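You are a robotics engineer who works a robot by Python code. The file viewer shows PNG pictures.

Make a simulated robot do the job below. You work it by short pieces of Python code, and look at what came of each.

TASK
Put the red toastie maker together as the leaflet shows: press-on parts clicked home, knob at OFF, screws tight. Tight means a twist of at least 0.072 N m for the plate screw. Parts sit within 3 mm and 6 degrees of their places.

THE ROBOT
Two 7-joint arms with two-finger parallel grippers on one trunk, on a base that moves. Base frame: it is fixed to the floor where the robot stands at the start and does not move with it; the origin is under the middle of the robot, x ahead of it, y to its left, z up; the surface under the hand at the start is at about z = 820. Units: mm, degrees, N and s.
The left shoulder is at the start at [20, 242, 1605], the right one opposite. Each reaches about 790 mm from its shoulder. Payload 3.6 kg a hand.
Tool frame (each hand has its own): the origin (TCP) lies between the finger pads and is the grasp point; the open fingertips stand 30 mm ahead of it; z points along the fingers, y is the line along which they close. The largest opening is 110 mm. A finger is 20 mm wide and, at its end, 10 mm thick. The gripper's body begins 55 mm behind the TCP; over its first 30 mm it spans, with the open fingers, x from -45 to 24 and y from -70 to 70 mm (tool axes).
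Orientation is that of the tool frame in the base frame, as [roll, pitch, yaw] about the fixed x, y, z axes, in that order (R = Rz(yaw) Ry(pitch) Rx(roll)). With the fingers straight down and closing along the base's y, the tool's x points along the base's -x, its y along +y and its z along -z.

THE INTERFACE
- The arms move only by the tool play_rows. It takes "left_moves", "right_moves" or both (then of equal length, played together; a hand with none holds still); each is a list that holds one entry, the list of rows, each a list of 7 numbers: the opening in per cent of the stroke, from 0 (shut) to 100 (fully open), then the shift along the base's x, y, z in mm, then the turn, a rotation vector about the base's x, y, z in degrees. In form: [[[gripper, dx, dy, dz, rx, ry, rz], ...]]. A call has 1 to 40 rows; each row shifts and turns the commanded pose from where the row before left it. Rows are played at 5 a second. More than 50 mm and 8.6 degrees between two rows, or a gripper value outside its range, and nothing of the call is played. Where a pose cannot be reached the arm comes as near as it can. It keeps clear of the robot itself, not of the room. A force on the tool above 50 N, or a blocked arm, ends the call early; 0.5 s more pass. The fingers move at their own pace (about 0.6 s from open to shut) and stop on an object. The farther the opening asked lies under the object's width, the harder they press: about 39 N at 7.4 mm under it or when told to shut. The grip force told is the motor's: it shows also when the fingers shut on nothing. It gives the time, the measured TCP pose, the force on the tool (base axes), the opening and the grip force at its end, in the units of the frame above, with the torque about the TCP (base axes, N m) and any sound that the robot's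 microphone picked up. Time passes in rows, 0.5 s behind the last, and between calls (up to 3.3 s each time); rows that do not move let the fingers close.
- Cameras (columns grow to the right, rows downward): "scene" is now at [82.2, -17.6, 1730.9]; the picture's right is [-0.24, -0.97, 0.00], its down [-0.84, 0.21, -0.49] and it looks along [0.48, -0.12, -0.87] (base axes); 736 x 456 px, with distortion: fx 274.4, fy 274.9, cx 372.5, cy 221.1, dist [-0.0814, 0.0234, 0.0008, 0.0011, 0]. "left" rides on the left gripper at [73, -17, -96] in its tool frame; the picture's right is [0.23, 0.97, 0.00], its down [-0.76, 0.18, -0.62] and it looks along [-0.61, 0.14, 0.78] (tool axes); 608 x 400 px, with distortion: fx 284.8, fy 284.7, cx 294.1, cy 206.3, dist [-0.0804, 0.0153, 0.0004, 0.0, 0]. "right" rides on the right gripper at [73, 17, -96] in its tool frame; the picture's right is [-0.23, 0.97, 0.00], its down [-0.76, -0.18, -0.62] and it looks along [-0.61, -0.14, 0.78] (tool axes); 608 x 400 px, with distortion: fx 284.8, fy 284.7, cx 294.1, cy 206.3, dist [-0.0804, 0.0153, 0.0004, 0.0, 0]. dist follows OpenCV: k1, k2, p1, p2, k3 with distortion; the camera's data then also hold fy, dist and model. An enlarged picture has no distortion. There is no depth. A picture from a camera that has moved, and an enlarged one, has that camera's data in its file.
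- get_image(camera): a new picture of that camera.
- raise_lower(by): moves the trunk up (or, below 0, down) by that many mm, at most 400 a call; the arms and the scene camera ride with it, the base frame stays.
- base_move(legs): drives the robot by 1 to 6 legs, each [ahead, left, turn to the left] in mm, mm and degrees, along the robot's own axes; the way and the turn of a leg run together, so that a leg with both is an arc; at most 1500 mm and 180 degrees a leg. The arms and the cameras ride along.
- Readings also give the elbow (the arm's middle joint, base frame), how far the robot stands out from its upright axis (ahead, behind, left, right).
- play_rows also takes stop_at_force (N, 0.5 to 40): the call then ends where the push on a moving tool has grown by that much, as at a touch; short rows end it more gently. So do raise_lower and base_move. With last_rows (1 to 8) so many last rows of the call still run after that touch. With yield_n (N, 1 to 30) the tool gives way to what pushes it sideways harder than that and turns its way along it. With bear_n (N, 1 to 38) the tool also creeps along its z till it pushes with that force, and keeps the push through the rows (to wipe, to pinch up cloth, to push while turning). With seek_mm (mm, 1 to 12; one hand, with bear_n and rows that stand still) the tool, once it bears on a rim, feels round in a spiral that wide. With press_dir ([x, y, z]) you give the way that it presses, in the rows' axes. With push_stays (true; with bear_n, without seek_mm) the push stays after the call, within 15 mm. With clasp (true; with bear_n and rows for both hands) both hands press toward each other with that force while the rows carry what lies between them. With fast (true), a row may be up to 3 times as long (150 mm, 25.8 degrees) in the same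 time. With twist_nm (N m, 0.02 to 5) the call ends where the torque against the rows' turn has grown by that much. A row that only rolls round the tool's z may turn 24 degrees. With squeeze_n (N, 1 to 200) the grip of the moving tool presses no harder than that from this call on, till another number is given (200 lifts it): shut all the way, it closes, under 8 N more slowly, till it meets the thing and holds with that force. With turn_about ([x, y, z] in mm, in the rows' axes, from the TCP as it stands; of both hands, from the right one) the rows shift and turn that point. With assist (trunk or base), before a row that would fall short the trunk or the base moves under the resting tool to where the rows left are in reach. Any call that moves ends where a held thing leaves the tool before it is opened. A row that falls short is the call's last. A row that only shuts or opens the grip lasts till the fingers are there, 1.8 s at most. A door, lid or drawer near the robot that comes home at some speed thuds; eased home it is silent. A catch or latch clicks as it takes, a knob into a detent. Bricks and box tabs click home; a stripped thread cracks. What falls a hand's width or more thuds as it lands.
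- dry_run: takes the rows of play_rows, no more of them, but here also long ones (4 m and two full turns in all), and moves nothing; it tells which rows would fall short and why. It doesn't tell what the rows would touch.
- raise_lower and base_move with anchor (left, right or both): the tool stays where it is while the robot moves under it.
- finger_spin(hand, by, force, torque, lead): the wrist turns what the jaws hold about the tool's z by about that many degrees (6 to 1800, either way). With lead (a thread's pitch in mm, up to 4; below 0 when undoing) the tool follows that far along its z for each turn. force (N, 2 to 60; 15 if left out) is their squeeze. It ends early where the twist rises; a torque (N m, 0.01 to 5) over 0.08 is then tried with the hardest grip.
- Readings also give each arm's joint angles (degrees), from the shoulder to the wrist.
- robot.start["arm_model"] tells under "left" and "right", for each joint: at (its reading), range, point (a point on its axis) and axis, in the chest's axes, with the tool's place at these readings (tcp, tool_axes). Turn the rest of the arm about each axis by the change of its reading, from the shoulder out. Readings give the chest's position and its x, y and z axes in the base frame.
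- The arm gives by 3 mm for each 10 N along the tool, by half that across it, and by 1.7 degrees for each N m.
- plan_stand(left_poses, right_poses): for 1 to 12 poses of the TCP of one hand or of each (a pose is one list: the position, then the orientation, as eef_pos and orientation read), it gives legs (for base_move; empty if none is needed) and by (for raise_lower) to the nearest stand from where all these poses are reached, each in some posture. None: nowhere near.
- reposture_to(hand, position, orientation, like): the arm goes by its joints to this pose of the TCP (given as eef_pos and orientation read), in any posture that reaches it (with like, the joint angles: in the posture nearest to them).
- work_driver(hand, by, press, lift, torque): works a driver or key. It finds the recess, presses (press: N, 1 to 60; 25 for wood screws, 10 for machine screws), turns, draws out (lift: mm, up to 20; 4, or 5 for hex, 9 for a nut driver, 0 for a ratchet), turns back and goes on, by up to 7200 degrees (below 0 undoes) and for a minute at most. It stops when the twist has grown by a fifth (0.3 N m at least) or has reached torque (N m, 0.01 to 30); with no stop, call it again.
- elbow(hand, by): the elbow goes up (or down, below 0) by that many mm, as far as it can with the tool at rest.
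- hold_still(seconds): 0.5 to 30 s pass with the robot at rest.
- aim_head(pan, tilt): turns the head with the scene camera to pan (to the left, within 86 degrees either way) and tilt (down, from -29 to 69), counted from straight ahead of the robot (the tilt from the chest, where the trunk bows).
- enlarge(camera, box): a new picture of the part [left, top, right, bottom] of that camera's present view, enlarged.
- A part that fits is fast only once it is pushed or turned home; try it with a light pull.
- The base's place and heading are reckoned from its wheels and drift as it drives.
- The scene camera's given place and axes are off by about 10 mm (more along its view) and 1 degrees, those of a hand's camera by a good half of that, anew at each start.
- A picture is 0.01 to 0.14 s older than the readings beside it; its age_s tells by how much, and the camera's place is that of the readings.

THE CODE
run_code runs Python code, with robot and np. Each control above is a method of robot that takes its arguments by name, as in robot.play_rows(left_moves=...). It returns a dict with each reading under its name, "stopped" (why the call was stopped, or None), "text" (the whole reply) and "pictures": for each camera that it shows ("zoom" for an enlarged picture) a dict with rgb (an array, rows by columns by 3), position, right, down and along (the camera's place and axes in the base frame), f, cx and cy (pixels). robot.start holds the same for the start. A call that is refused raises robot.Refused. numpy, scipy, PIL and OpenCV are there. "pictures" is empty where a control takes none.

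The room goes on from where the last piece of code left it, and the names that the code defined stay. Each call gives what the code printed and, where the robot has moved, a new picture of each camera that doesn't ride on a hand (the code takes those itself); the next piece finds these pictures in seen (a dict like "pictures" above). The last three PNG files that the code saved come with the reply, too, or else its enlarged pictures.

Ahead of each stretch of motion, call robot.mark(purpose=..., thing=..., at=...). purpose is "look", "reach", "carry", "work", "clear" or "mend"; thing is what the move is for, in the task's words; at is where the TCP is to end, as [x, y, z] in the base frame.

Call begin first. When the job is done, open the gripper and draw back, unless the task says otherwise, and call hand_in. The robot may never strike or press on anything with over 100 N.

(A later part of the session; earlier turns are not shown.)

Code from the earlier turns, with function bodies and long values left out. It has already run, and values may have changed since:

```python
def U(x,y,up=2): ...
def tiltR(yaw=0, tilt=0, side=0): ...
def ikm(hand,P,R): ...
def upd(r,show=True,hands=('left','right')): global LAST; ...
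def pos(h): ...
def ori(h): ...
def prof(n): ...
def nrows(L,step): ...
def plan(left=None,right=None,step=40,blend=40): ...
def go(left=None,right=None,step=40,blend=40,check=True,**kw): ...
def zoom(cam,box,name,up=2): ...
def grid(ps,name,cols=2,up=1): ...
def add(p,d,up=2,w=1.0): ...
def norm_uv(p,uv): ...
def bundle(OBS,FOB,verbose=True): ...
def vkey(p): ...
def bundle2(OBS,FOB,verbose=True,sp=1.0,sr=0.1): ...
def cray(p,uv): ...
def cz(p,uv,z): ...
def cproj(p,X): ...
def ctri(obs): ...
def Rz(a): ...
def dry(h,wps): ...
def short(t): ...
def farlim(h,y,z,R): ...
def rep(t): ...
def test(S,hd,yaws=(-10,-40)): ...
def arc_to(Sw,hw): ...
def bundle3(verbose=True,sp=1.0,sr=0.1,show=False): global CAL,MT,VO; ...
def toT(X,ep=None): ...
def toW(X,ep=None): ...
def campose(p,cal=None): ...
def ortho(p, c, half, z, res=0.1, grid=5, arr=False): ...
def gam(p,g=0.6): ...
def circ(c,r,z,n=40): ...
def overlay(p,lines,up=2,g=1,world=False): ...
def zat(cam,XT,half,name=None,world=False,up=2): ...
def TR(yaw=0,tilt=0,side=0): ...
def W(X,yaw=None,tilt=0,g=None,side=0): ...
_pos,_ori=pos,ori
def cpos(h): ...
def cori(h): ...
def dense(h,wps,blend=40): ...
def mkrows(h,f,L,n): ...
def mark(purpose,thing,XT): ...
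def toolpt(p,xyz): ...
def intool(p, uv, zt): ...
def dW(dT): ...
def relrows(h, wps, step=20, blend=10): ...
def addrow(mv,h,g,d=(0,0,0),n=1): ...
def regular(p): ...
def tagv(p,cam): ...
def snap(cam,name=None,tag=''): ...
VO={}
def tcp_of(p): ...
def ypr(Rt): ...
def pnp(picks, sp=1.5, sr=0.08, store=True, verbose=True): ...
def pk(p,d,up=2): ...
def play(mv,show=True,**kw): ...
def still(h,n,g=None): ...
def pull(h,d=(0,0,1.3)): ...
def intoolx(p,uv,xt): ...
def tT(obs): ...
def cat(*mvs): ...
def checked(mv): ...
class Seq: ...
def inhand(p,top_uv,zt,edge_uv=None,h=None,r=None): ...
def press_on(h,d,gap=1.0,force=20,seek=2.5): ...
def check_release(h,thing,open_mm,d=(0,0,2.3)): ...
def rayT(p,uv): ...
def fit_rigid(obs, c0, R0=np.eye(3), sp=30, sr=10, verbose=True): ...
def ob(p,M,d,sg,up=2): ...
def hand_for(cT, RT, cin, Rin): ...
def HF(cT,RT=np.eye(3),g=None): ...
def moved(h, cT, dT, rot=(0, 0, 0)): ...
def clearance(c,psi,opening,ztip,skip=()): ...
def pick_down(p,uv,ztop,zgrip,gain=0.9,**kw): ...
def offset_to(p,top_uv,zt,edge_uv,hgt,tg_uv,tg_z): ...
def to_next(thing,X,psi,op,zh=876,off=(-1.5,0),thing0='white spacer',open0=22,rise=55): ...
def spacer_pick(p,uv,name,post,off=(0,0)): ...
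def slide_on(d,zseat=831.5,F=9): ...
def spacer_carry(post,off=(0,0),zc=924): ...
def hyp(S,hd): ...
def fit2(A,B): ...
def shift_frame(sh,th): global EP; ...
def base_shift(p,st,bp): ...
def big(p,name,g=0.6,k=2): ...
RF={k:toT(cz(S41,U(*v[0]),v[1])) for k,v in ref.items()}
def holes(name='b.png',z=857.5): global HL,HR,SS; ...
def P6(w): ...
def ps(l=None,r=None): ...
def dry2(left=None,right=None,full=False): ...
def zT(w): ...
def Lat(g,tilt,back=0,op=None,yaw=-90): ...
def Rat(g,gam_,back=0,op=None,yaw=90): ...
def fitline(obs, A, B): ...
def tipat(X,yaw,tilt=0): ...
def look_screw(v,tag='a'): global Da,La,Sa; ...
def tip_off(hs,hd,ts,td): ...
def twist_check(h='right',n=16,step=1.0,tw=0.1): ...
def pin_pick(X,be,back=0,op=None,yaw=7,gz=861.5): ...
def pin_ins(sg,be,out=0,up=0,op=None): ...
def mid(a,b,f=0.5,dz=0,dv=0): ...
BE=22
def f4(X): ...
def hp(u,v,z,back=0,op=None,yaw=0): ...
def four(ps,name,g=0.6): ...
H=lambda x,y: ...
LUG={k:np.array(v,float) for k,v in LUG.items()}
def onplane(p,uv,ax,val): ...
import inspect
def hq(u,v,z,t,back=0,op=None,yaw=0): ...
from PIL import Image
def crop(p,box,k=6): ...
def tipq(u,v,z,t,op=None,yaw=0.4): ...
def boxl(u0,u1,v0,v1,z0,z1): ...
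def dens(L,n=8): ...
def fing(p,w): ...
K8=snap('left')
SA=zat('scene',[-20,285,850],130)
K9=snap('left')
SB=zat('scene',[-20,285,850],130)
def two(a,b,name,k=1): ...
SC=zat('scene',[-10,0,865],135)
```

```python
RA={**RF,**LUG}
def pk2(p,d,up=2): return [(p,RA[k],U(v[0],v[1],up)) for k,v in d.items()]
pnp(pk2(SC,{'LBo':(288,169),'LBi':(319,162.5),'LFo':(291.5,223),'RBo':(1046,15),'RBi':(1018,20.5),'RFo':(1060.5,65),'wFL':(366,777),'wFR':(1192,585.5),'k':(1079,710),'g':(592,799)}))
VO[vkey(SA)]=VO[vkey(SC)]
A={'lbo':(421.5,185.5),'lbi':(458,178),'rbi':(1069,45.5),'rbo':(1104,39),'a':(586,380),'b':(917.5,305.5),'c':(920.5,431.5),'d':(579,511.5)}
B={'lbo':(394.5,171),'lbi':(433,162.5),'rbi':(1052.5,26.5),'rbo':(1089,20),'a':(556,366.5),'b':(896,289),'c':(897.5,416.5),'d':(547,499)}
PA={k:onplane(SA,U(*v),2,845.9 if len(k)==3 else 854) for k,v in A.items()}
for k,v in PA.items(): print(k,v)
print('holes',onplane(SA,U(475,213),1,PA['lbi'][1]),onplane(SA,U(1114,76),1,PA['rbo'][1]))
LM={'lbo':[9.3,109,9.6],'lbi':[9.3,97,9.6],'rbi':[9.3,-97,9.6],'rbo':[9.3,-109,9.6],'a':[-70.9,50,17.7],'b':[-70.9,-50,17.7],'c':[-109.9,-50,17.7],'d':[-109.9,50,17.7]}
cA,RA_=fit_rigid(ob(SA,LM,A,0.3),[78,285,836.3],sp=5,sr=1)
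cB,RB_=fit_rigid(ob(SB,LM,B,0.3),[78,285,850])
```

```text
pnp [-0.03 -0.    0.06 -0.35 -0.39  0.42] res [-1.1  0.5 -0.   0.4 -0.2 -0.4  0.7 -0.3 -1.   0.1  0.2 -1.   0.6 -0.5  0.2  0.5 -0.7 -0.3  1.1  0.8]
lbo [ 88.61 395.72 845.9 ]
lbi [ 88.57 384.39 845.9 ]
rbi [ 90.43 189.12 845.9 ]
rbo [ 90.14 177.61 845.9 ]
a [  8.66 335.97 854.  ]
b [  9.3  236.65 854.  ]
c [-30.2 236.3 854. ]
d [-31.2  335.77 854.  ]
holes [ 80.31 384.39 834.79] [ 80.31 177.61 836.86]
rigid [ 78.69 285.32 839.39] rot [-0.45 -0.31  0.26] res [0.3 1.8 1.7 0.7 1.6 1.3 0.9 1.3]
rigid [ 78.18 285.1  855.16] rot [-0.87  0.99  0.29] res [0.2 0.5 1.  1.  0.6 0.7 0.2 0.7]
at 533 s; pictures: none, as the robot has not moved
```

```python
hc=np.array([79.6,286.4,852.1]);rot=(0.2,-1.3,-0.45)
LW=[moved('left',hc,[0,0,0+45],rot),moved('left',hc,[6,-60,64],rot),moved('left',hc,[11.1,-286.4,64],rot),moved('left',hc,[11.1,-286.4,56.2],rot)]
print([toT(w[0]) for w in LW])
print(dry2(left=LW+[moved('left',hc,[11.1,-286.4,24],rot)],full=True))
def camuv(w,XT,h='right'):
    s=1 if h=='right' else -1
    c=(toW(XT)-w[0])@w[1]-np.array([73,17*s,-96]);M=np.array([[-0.23*s,0.97,0],[-0.76,-0.18*s,-0.62],[-0.61,-0.14*s,0.78]]);c=M@c
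    return (c[:2]/c[2]*285+[294,206]).round(),c[2].round()
R=pin_ins(-1,BE)[1];a=(cpos('right'),cori('right'),None)
for X in ([91,-222,912],[75,-225,915],[91,-240,920],[70,-240,930],[91,-250,930]):
    w=(toW(X),R,None);print(X,camuv(w,[91,-115,880]),camuv(w,[91,-103,915]),dry2(right=[mid(a,w),w])[:200])
print(toT(pin_ins(-1,BE,0)[0]),dry2(right=[mid(a,w),w,pin_ins(-1,BE,30),pin_ins(-1,BE,0)]))
```

```text
[array([-109.02,  286.53,  915.94]), array([-103.02,  226.53,  934.94]), array([-97.92,   0.13, 934.94]), array([-97.92,   0.13, 927.14])]
every row is in reach
[91, -222, 912] (array([291.,  96.]), np.float64(202.0)) (array([277.,  38.]), np.float64(178.0)) right hand would fall short: row 2 (row 2: the arm is stretched; short by 42.0 mm and 20.0 degrees; the last pose is in reach with the trunk moved by -100.0 mm; with assist the robot looks for a place
[75, -225, 915] (array([313.,  92.]), np.float64(204.0)) (array([302.,  34.]), np.float64(180.0)) right hand would fall short: row 2 (row 2: the arm is stretched; short by 19.0 mm and 8.0 degrees; the last pose is in reach with the trunk moved by -100.0 mm; with assist the robot looks for a place 
[91, -240, 920] (array([291.,  89.]), np.float64(218.0)) (array([279.,  35.]), np.float64(194.0)) right hand would fall short: row 2 (row 2: the arm is stretched; short by 42.0 mm and 20.0 degrees; the last pose is in reach with the trunk moved by -100.0 mm; with assist the robot looks for a place
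[70, -240, 930] (array([320.,  93.]), np.float64(224.0)) (array([311.,  41.]), np.float64(199.0)) every row is in reach
[91, -250, 930] (array([293.,  91.]), np.float64(231.0)) (array([281.,  41.]), np.float64(207.0)) right hand would fall short: row 2 (row 2: the arm is stretched; short by 34.0 mm and 16.0 degrees; the last pose is in reach with the trunk moved by -100.0 mm; with assist the robot looks for a place
[  91.   -154.38  884.21] right hand would fall short: row 2, 3, 4 (row 2: the arm is stretched; short by 34.0 mm and 16.0 degrees; the last pose is in reach with the trunk moved by -100.0 mm; with assist the robot looks for a place from which the rows are in reach)
at 533 s; pictures: scene
```

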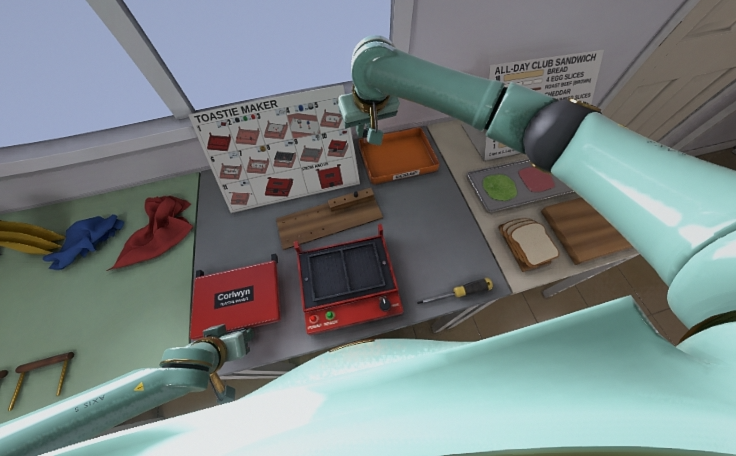

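```python
w=(toW([55,-228,935]),R,None)
mark('carry','lid',toT(LW[-1][0]))
r=go(left=LW,right=[mid(a,w,0.5,10,-20),w],step=22,blend=25)
K10=snap('left');Q7=snap('right');SD=zat('scene',[10,0,885],125)
big(SD,'a.png',0.7);big(Q7,'r.png',0.7);two(K9,K10,'b.png',1.6)
```

```text
t 540.4 stopped: None | 
  left [ 464.9 -121.2  927.4] [179.9  23.3 169.2] F [-0.7 -0.3 -7.3] T [ 0.13  0.67 -0.01] w 51.5 g 39.3 q [  16.   12.  -79.   99.   27. -104.  111.]
  right [ 574.6 -377.7  935.4] [179.8 -67.8  79.3] F [ 0.1  0.1 -0.4] T [-0.01  0.02 -0.03] w 12.3 g 39.1 q [ 29.  27. -35.  35. 144. -98.  87.]
   T [-99.54   1.17 927.4 ] read-pred [-1.62  1.04  0.26] [-0.1   0.02  0.12] elbow [-243.4  280.  1129.3]
   T [  56.41 -230.15  935.4 ] read-pred [ 1.41 -2.15  0.4 ] [-0.21 -0.04 -0.05] elbow [-172.19 -364.1  1182.6 ]
at 540 s; pictures: scene, a.png, r.png, b.png
```

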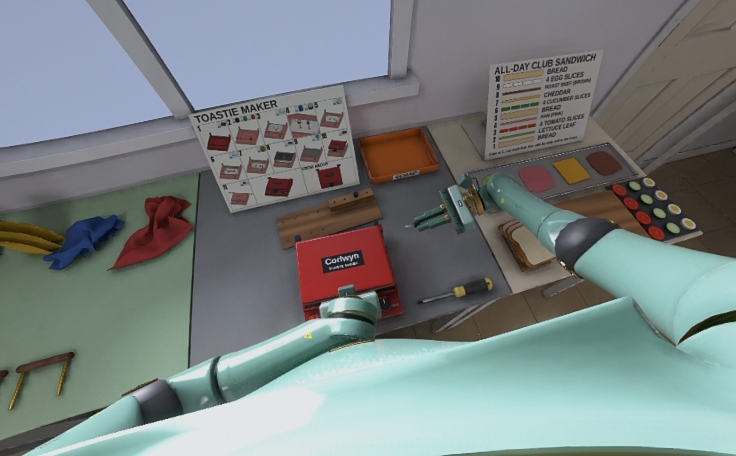

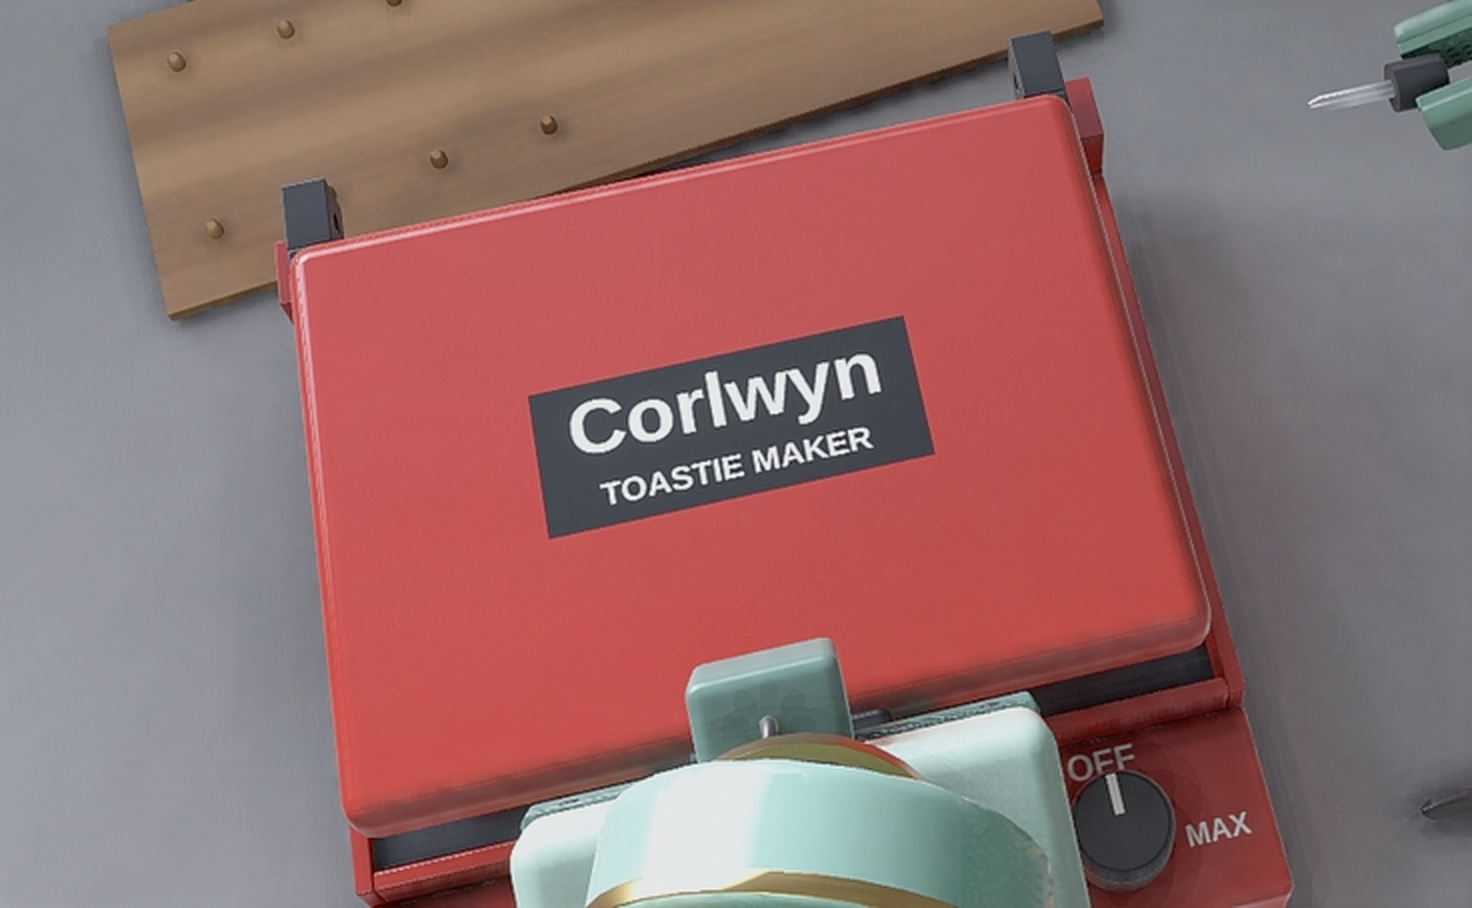

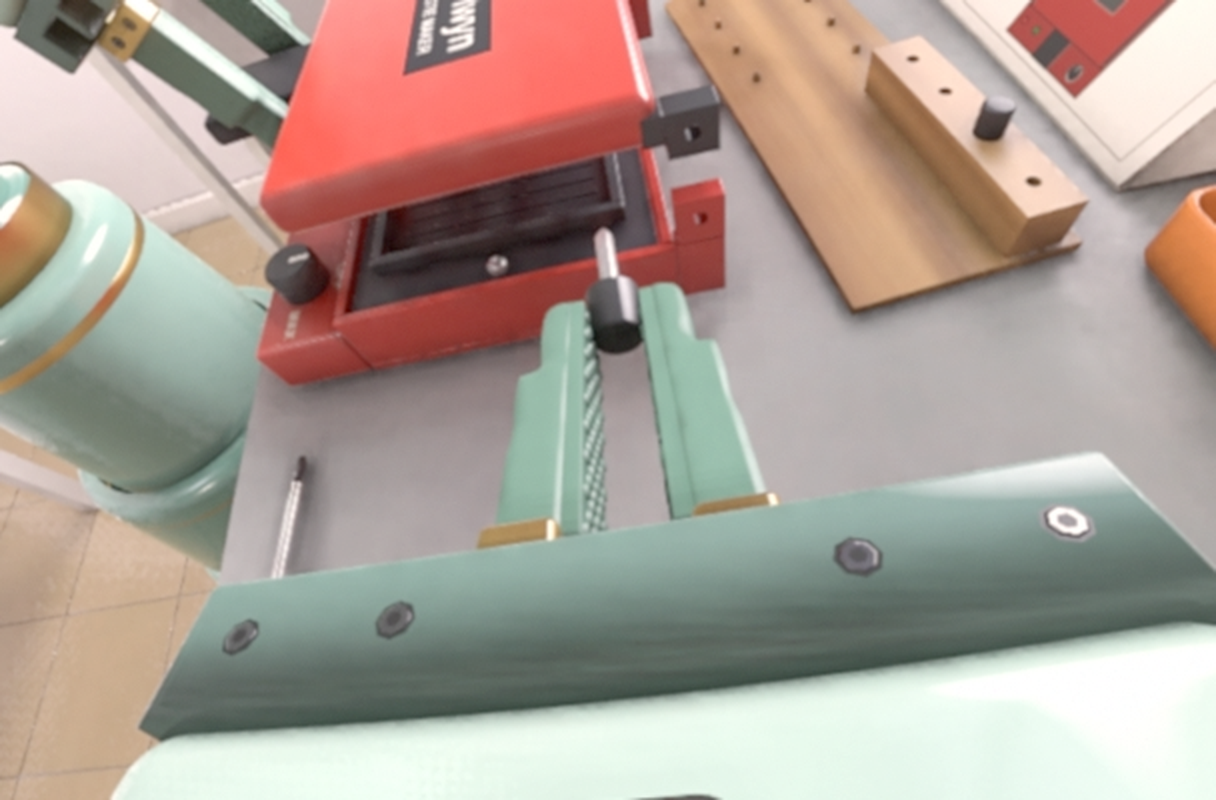

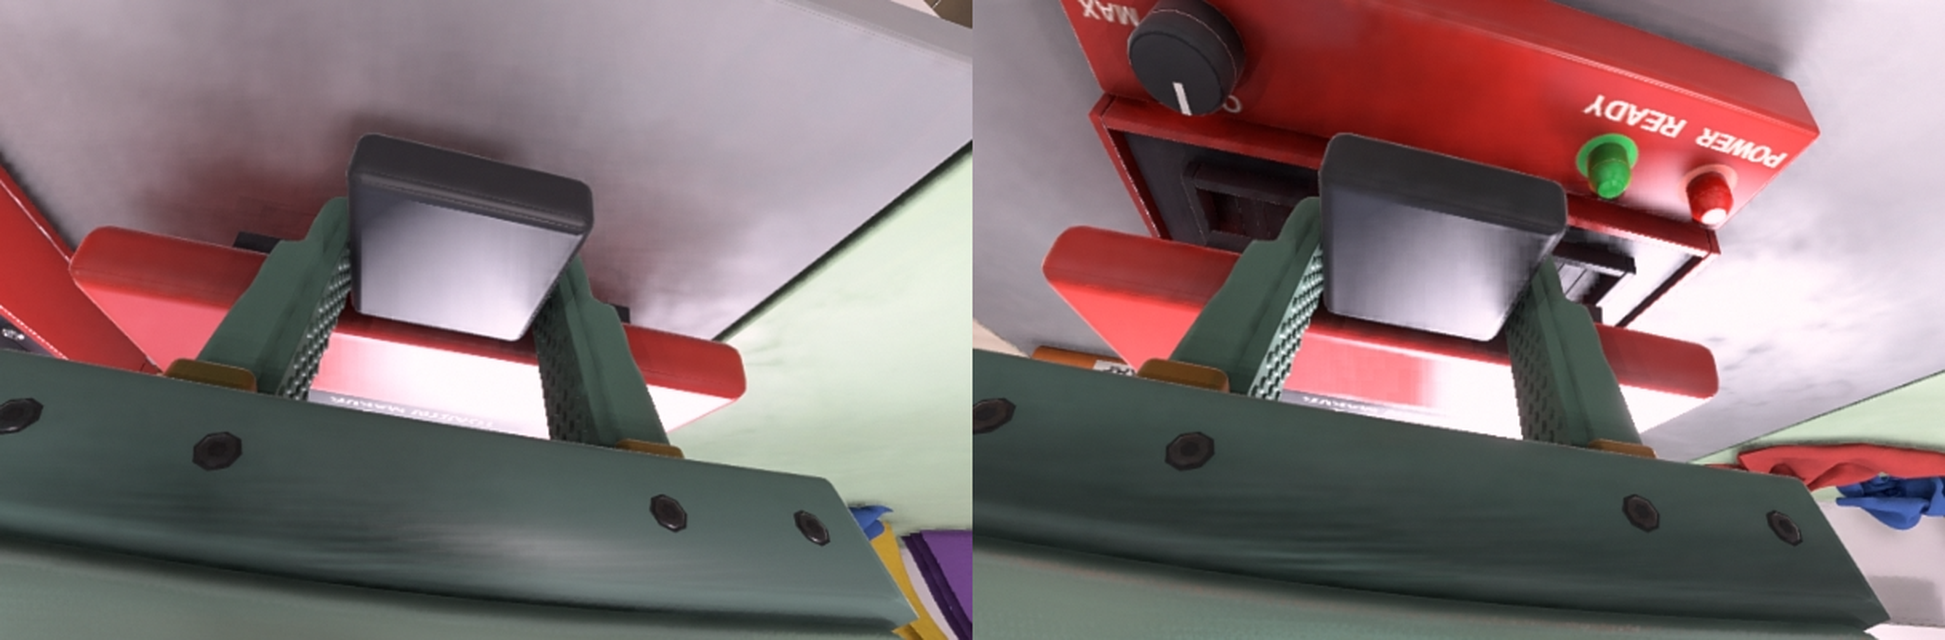

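```python
QZ=zat('right',[85,-112,893],45);big(QZ,'a.png',0.7)
SL=zat('scene',[88,108,900],45);SR=zat('scene',[88,-108,900],45);big(SL,'b.png',0.6);big(SR,'c.png',0.6)
```

```text
at 540 s; pictures: a.png, b.png, c.png
```

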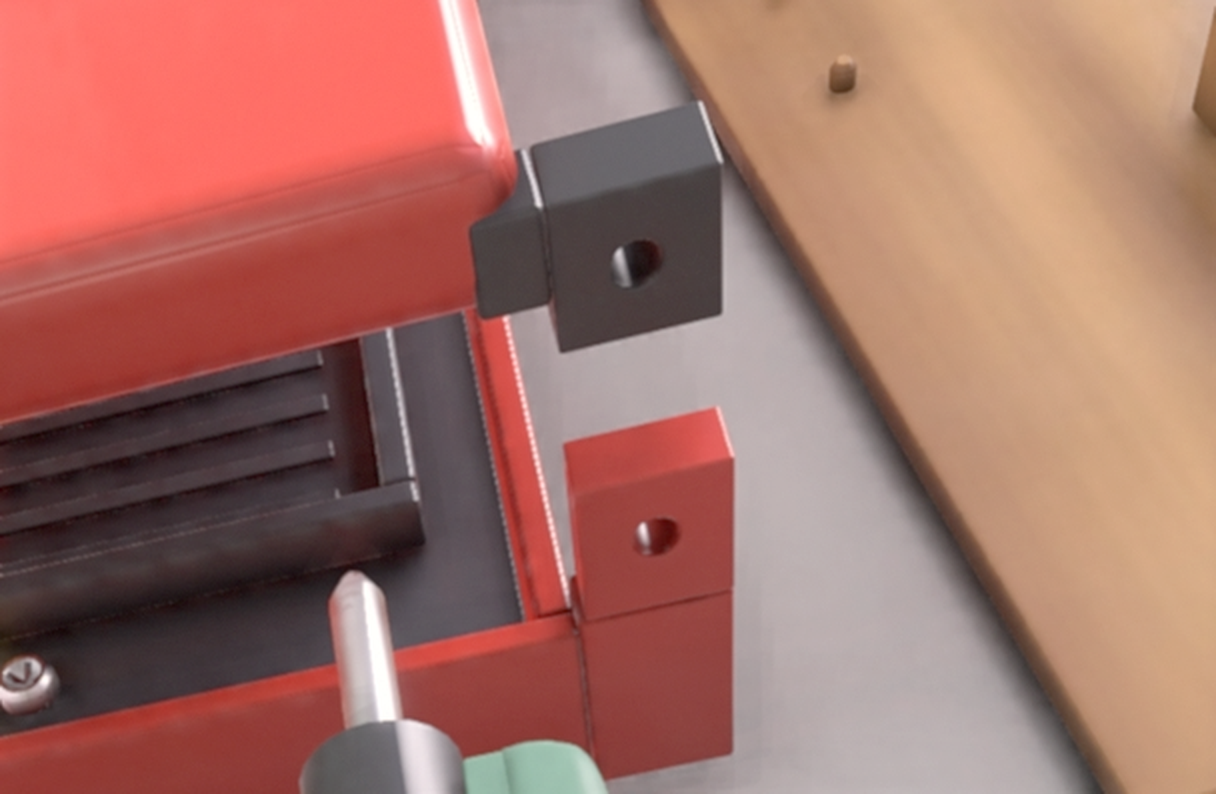

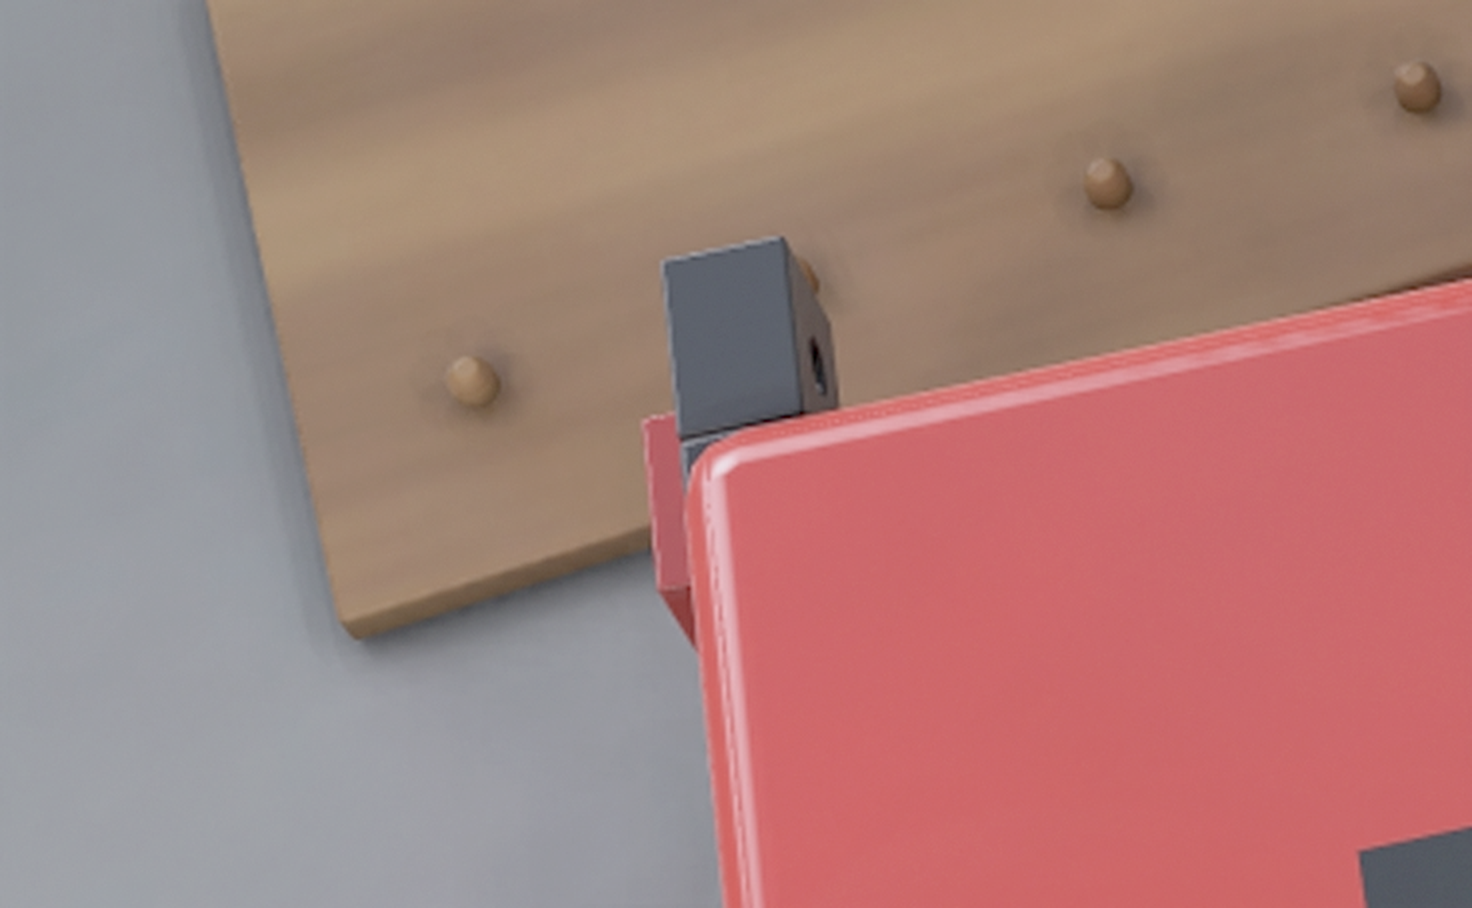

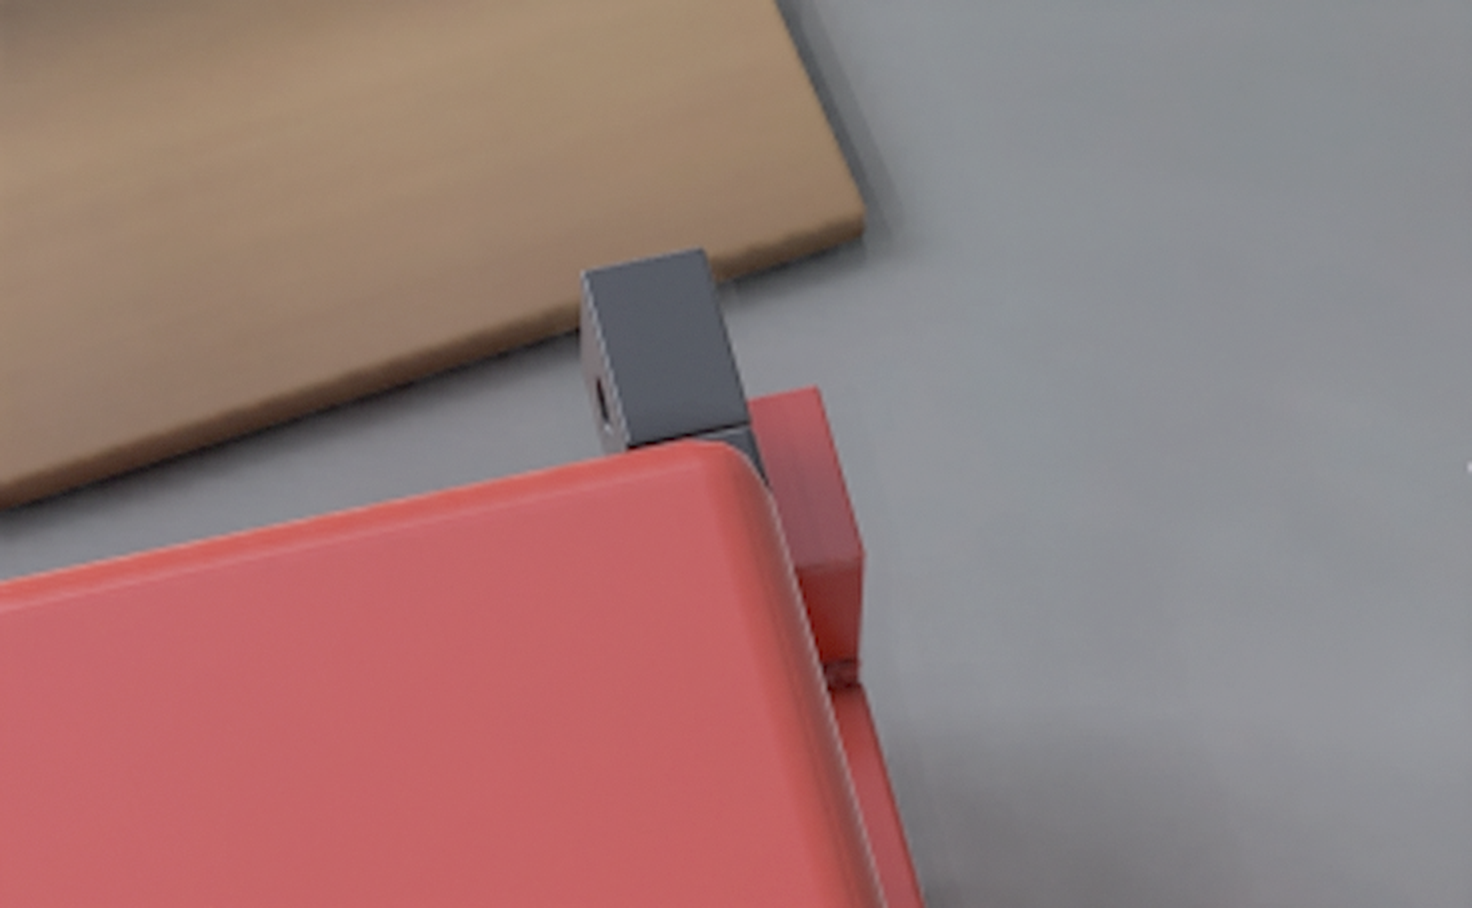

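```python
RA.update({'RBl':[100,-120,870],'RFl':[82,-120,870],'RH':[91,-120,879],'RP':[100,-120,820.3],'sR':[0,-103,861.5],'LH':[91,120,879],'LBl':[100,120,870],'LFl':[82,120,870],'LP':[100,120,820.3]})
RA={k:np.array(v,float) for k,v in RA.items()}
pnp(pk2(QZ,{'RBi':(718,407),'RBo':(735,457),'RFi':(565,444),'RFo':(572,495),'RBl':(732,590),'RFl':(581,623),'RH':(657,537),'RP':(732,754),'sR':(22,672)}),sp=3,sr=0.3)
pnp(pk2(SL,{'LBo':(643,420),'LFo':(657,590)})+pk2(SR,{'RBo':(818,386),'RFo':(863,553)})+pk2(SD,{'k':(1124,822),'wFR':(1245,690),'wFL':(356,893)}))
LM={'lbo':[9,109,9],'lbi':[9,97,9],'rbi':[9,-97,9],'rbo':[9,-109,9],'lfo':[-9,109,9],'lfi':[-9,97,9],'rfi':[-9,-97,9],'rfo':[-9,-109,9],'rbl':[9,-109,-9],'rfl':[-9,-109,-9],'rh':[0,-109,0],'lh':[0,109,0],'lbl':[9,109,-9],'lfl':[-9,109,-9],
 'a':[-71.3,49.7,17.1],'b':[-71.3,-49.7,17.1],'c':[-111,-49.7,17.1],'d':[-111,49.7,17.1]}
O=ob(QZ,LM,{'rbi':(701,101),'rbo':(723,161),'rfi':(529,148),'rfo':(544,208),'rbl':(721,314),'rfl':(561,352),'rh':(637,264)},0.2)+ob(SL,LM,{'lbo':(663,262),'lbi':(782,236),'lfo':(679,438),'lfi':(802,411)},0.2)+ob(SR,LM,{'rbi':(583,271),'rbo':(703,249),'rfi':(628,447),'rfo':(750,424)},0.2)+ob(SD,LM,{'a':(528,396),'b':(904,316),'c':(934,453),'d':(548,539)},0.4)
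cD,RD=fit_rigid(O,[90,0,908])
print(tT([(QZ,U(723,161)),(SR,U(703,249))]),tT([(QZ,U(701,101)),(SR,U(583,271))]),tT([(QZ,U(544,208)),(SR,U(750,424))]))
print(tT([(Q7,U(490,51)),(SD,U(904,316))]),tT([(Q7,U(404,74)),(SD,U(934,453))]))
```

```text
pnp [-0.34  0.31  1.78  7.13  1.27 -0.82] res [ -1.8   1.   -4.    5.5   3.8  -3.5   6.8   0.2  -1.2 -12.2   8.1 -16.4   0.5  -0.6  -0.4  50.2  -0.5   1. ]
pnp [-0.02 -0.01  0.02 -0.22 -0.18  0.64] res [-0.5  0.7 -0.3 -1.5  0.4  0.3  0.2 -1.8 -0.9  0.1 -0.1  0.   2.8  0.7]
rigid [ 91.49   0.95 909.41] rot [0.29 0.23 0.07] res [2.3 5.1 5.4 3.8 2.5 3.3 1.1 0.9 2.  5.9 5.1 4.4 3.2 3.3 4.1 0.9 0.8 1.5 1.5]
(array([ 101.4 , -108.  ,  918.49]), array([0.03, 0.34])) (array([101.01, -96.34, 918.33]), array([0.03, 0.3 ])) (array([  81.89, -107.97,  917.94]), array([0.02, 0.18]))
(array([ 19.26, -49.75, 925.84]), array([0.25, 1.55])) (array([-19.07, -49.21, 925.87]), array([0.12, 0.68]))
at 540 s; pictures: none, as the robot has not moved
```

```python
VO.pop(vkey(QZ),None)
pts={'RBi':(718,407),'RBo':(735,457),'RFi':(565,444),'RFo':(572,495),'RBl':(732,590),'RFl':(581,623),'RH':(657,537),'RP':(732,754)}
print('raw');
for k,v in pts.items(): print(k,onplane(QZ,U(*v),1,RA[k][1]))
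print('screw',onplane(QZ,U(22,672),2,861.5))
big(Q7,'r.png',0.7,3)
pnp(pk2(QZ,{'RBi':(718,407),'RBo':(735,457),'sR':(22,672)})+pk2(Q7,{'k':(292,264),'wFR':(335,320)}),sp=3,sr=0.15)
for k,v in pts.items(): print(k,onplane(QZ,U(*v),1,RA[k][1]))
lp={'rbi':(701,101),'rbo':(723,161),'rfi':(529,148),'rfo':(544,208),'rbl':(721,314),'rfl':(561,352),'rh':(637,264)}
print(tT([(QZ,U(723,161)),(SR,U(703,249))]),tT([(QZ,U(701,101)),(SR,U(583,271))]),tT([(QZ,U(544,208)),(SR,U(750,424))]))
for k,v in lp.items(): print(k,onplane(QZ,U(*v),1,LM[k][1]+0.9))
```

```text
raw
RBi [ 100.24 -110.    888.18]
RBo [ 100.29 -120.    888.74]
RFi [  81.04 -110.    887.98]
RFo [  80.37 -120.    888.64]
RBl [  99.93 -120.    867.03]
RFl [  79.88 -120.    867.04]
RH [  90.47 -120.    878.94]
RP [  99.94 -120.    834.2 ]
screw [  -0.7  -100.07  861.5 ]
pnp [ 0.03 -0.09  0.57  0.38 -2.88  1.11] res [  0.1  -2.4  -1.1   0.3   9.7   1.5  -2.  -11.1   0.8   2.3]
RBi [  99.99 -110.    887.56]
RBo [ 100.16 -120.    888.  ]
RFi [  80.56 -110.    887.17]
RFo [  79.99 -120.    887.7 ]
RBl [  99.83 -120.    866.02]
RFl [  79.52 -120.    865.8 ]
RH [  90.23 -120.    877.98]
RP [  99.88 -120.    832.8 ]
(array([ 101.07, -108.  ,  918.63]), array([0.01, 0.12])) (array([100.85, -96.28, 918.72]), array([0.03, 0.25])) (array([  81.02, -108.02,  918.31]), array([0.04, 0.44]))
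rbi [100.86 -96.1  918.59]
rbo [ 101.06 -108.1   918.7 ]
rfi [ 80.92 -96.1  918.13]
rfo [  80.97 -108.1   918.33]
rbl [ 100.77 -108.1   899.36]
rfl [  81.33 -108.1   899.25]
rh [  91.05 -108.1   908.64]
at 540 s; pictures: r.png
```

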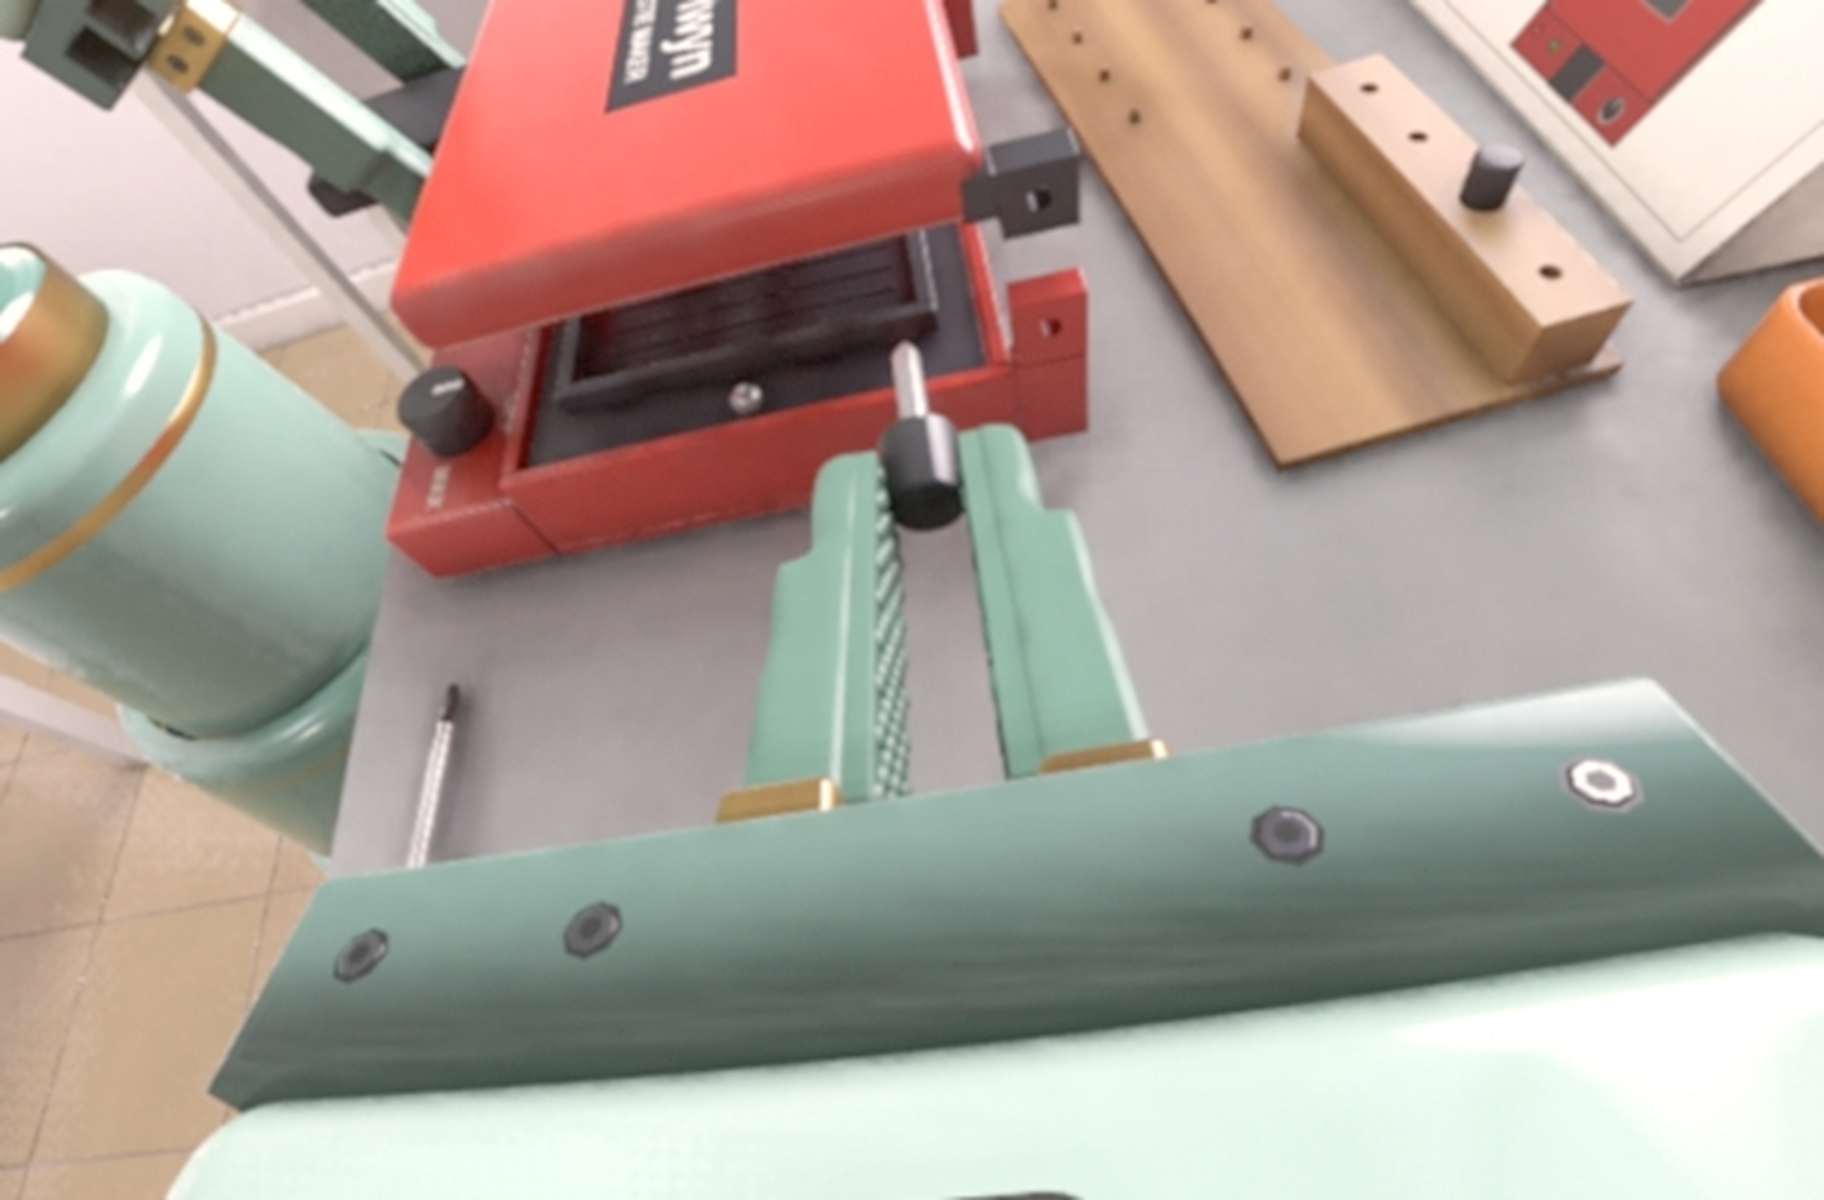

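```python
for k in ('LFi','LFo','RFi','RFo'): RA[k][0]=80
RA.update({k:np.array(v,float) for k,v in {'RBl':[100,-120,866],'RFl':[80,-120,866],'RH':[90,-120,878],'LH':[90,120,878],'LBl':[100,120,866],'LFl':[80,120,866],'RP':[100,-120,833],'LP':[100,120,833]}.items()})
pnp(pk2(QZ,pts)+pk2(Q7,{'wFR':(335,320)}),sp=3,sr=0.15)
pnp(pk2(SL,{'LBo':(643,420),'LFo':(657,590)})+pk2(SR,{'RBo':(818,386),'RFo':(863,553)})+pk2(SD,{'k':(1124,822),'wFR':(1245,690),'wFL':(356,893)}))
for k in LM:
    if len(k)==3: LM[k]=[np.sign(LM[k][0])*9.8,LM[k][1],np.sign(LM[k][2])*9.8]
LM.update({'a':[-71.3,49.7,17.5],'b':[-71.3,-49.7,17.5],'c':[-111,-49.7,17.5],'d':[-111,49.7,17.5]})
O=ob(QZ,LM,lp,0.2)+ob(SL,LM,{'lbo':(663,262),'lbi':(782,236),'lfo':(679,438),'lfi':(802,411)},0.2)+ob(SR,LM,{'rbi':(583,271),'rbo':(703,249),'rfi':(628,447),'rfo':(750,424)},0.2)+ob(SD,LM,{'a':(528,396),'b':(904,316),'c':(934,453),'d':(548,539)},0.4)
cD,RD=fit_rigid(O,[90,0,908])
print(onplane(SL,U(643,420),2,888),onplane(SL,U(657,590),2,888),onplane(SR,U(818,386),2,888),onplane(SR,U(863,553),2,888))
print(onplane(SL,U(663,262),2,918.8),onplane(SL,U(679,438),2,918.8),onplane(SR,U(703,249),2,918.5),onplane(SR,U(750,424),2,918.5))
# lid's lower side edge in the right camera
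print([onplane(Q7,U(x,y,3),1,-106) for x,y in ((440,346),(700,280),(955,221))])
Z=zat('left',[-78,0,895],120,'a.png')
```

```text
pnp [-0.03 -0.37  0.47 -0.89 -2.99  1.58] res [ 0.4 -0.9 -0.6  1.6 -3.3 -2.5  0.8 -0.7  0.8  1.   2.9 -0.8 -1.2  1.2 -0.5 -0.1  0.2  0.9]
pnp [-0.02  0.    0.04 -0.15 -0.26 -0.15] res [-1.  -0.2 -0.4  1.2  0.4 -0.6  1.1  0.7 -1.  -0.3 -0.1 -0.5  2.2  0.2]
rigid [ 90.79   0.97 908.64] rot [-0.19  0.45  0.  ] res [1.  1.6 2.8 2.2 2.3 1.6 0.6 1.2 0.8 0.6 0.4 0.9 1.4 0.6 1.9 1.3 1.4 1.9 1.4]
[ 99.78 119.51 888.  ] [ 80.59 119.73 888.  ] [  99.71 -119.71  888.  ] [  80.51 -119.54  888.  ]
[100.04 109.63 918.8 ] [ 80.63 109.75 918.8 ] [ 100.5  -107.92  918.5 ] [  80.91 -107.82  918.5 ]
[array([ -75.1 , -106.  ,  907.06]), array([   1.97, -106.  ,  907.01]), array([  69.56, -106.  ,  906.96])]
at 540 s; pictures: a.png
```

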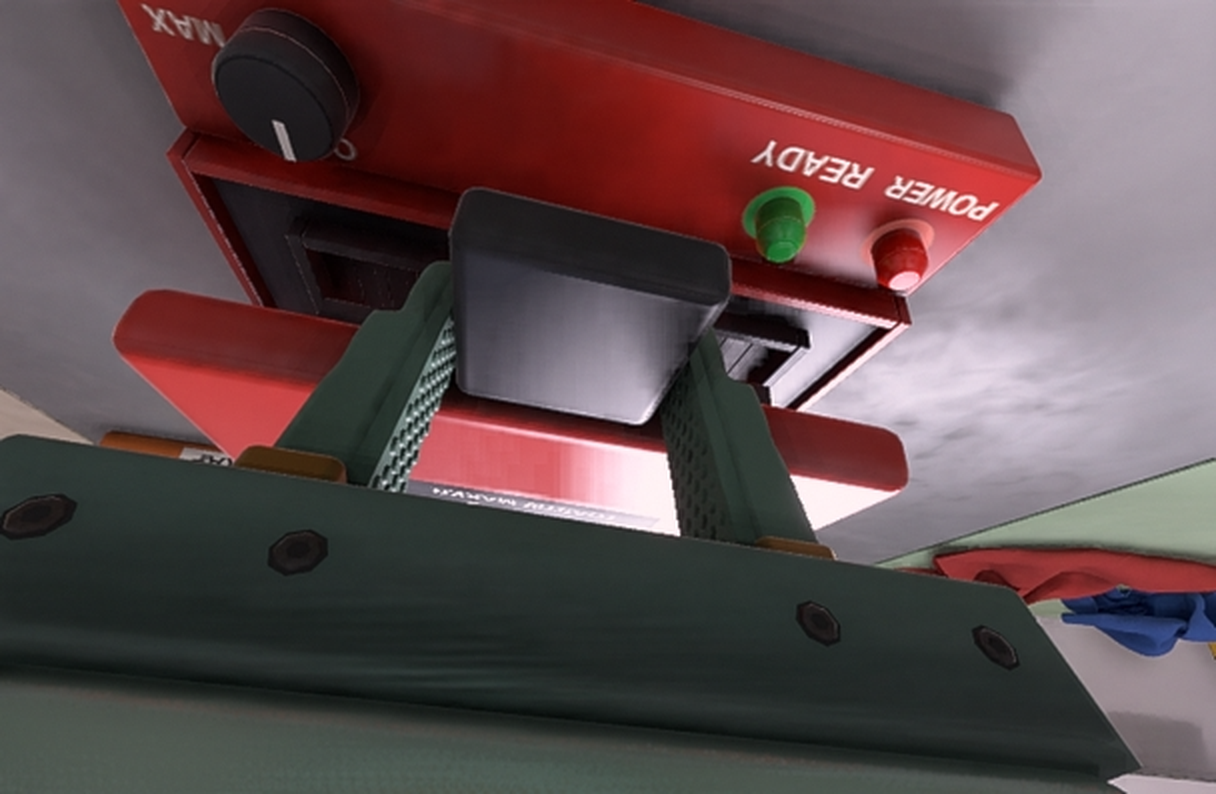

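```python
mark('carry','lid',toT(cpos('left'))+[-0.6,-0.9,-30.6])
c=np.array([90.6,0.95,908.6])
r=go(left=[moved('left',c,[-0.6,-0.95,-6]),moved('left',c,[-0.6,-0.95,-21])],step=4,blend=2,stop_at_force=3)
def hinge_look(z=890):
    global QZ,SL,SR,SD
    QZ=zat('right',[85,-112,z-7],40);SL=zat('scene',[88,108,z],45);SR=zat('scene',[88,-108,z],45);SD=zat('scene',[10,0,885],125)
    big(QZ,'a.png',0.7);big(SL,'b.png',0.6);big(SR,'c.png',0.6)
hinge_look()
```

```text
t 542.4 stopped: None | 
  left [ 464.1 -122.8  906.3] [179.9  23.3 169.2] F [-0.4  0.7 -7. ] T [0.14 0.66 0.01] w 51.5 g 38.9 q [ 16.  12. -80.  95.  24. -99. 111.]
   T [-100.03   -0.56  906.3 ] read-pred [-1.51  0.27  0.16] [-0.1   0.02  0.12] elbow [-241.08  276.88 1126.4 ]
at 542 s; pictures: scene, a.png, b.png, c.png
```

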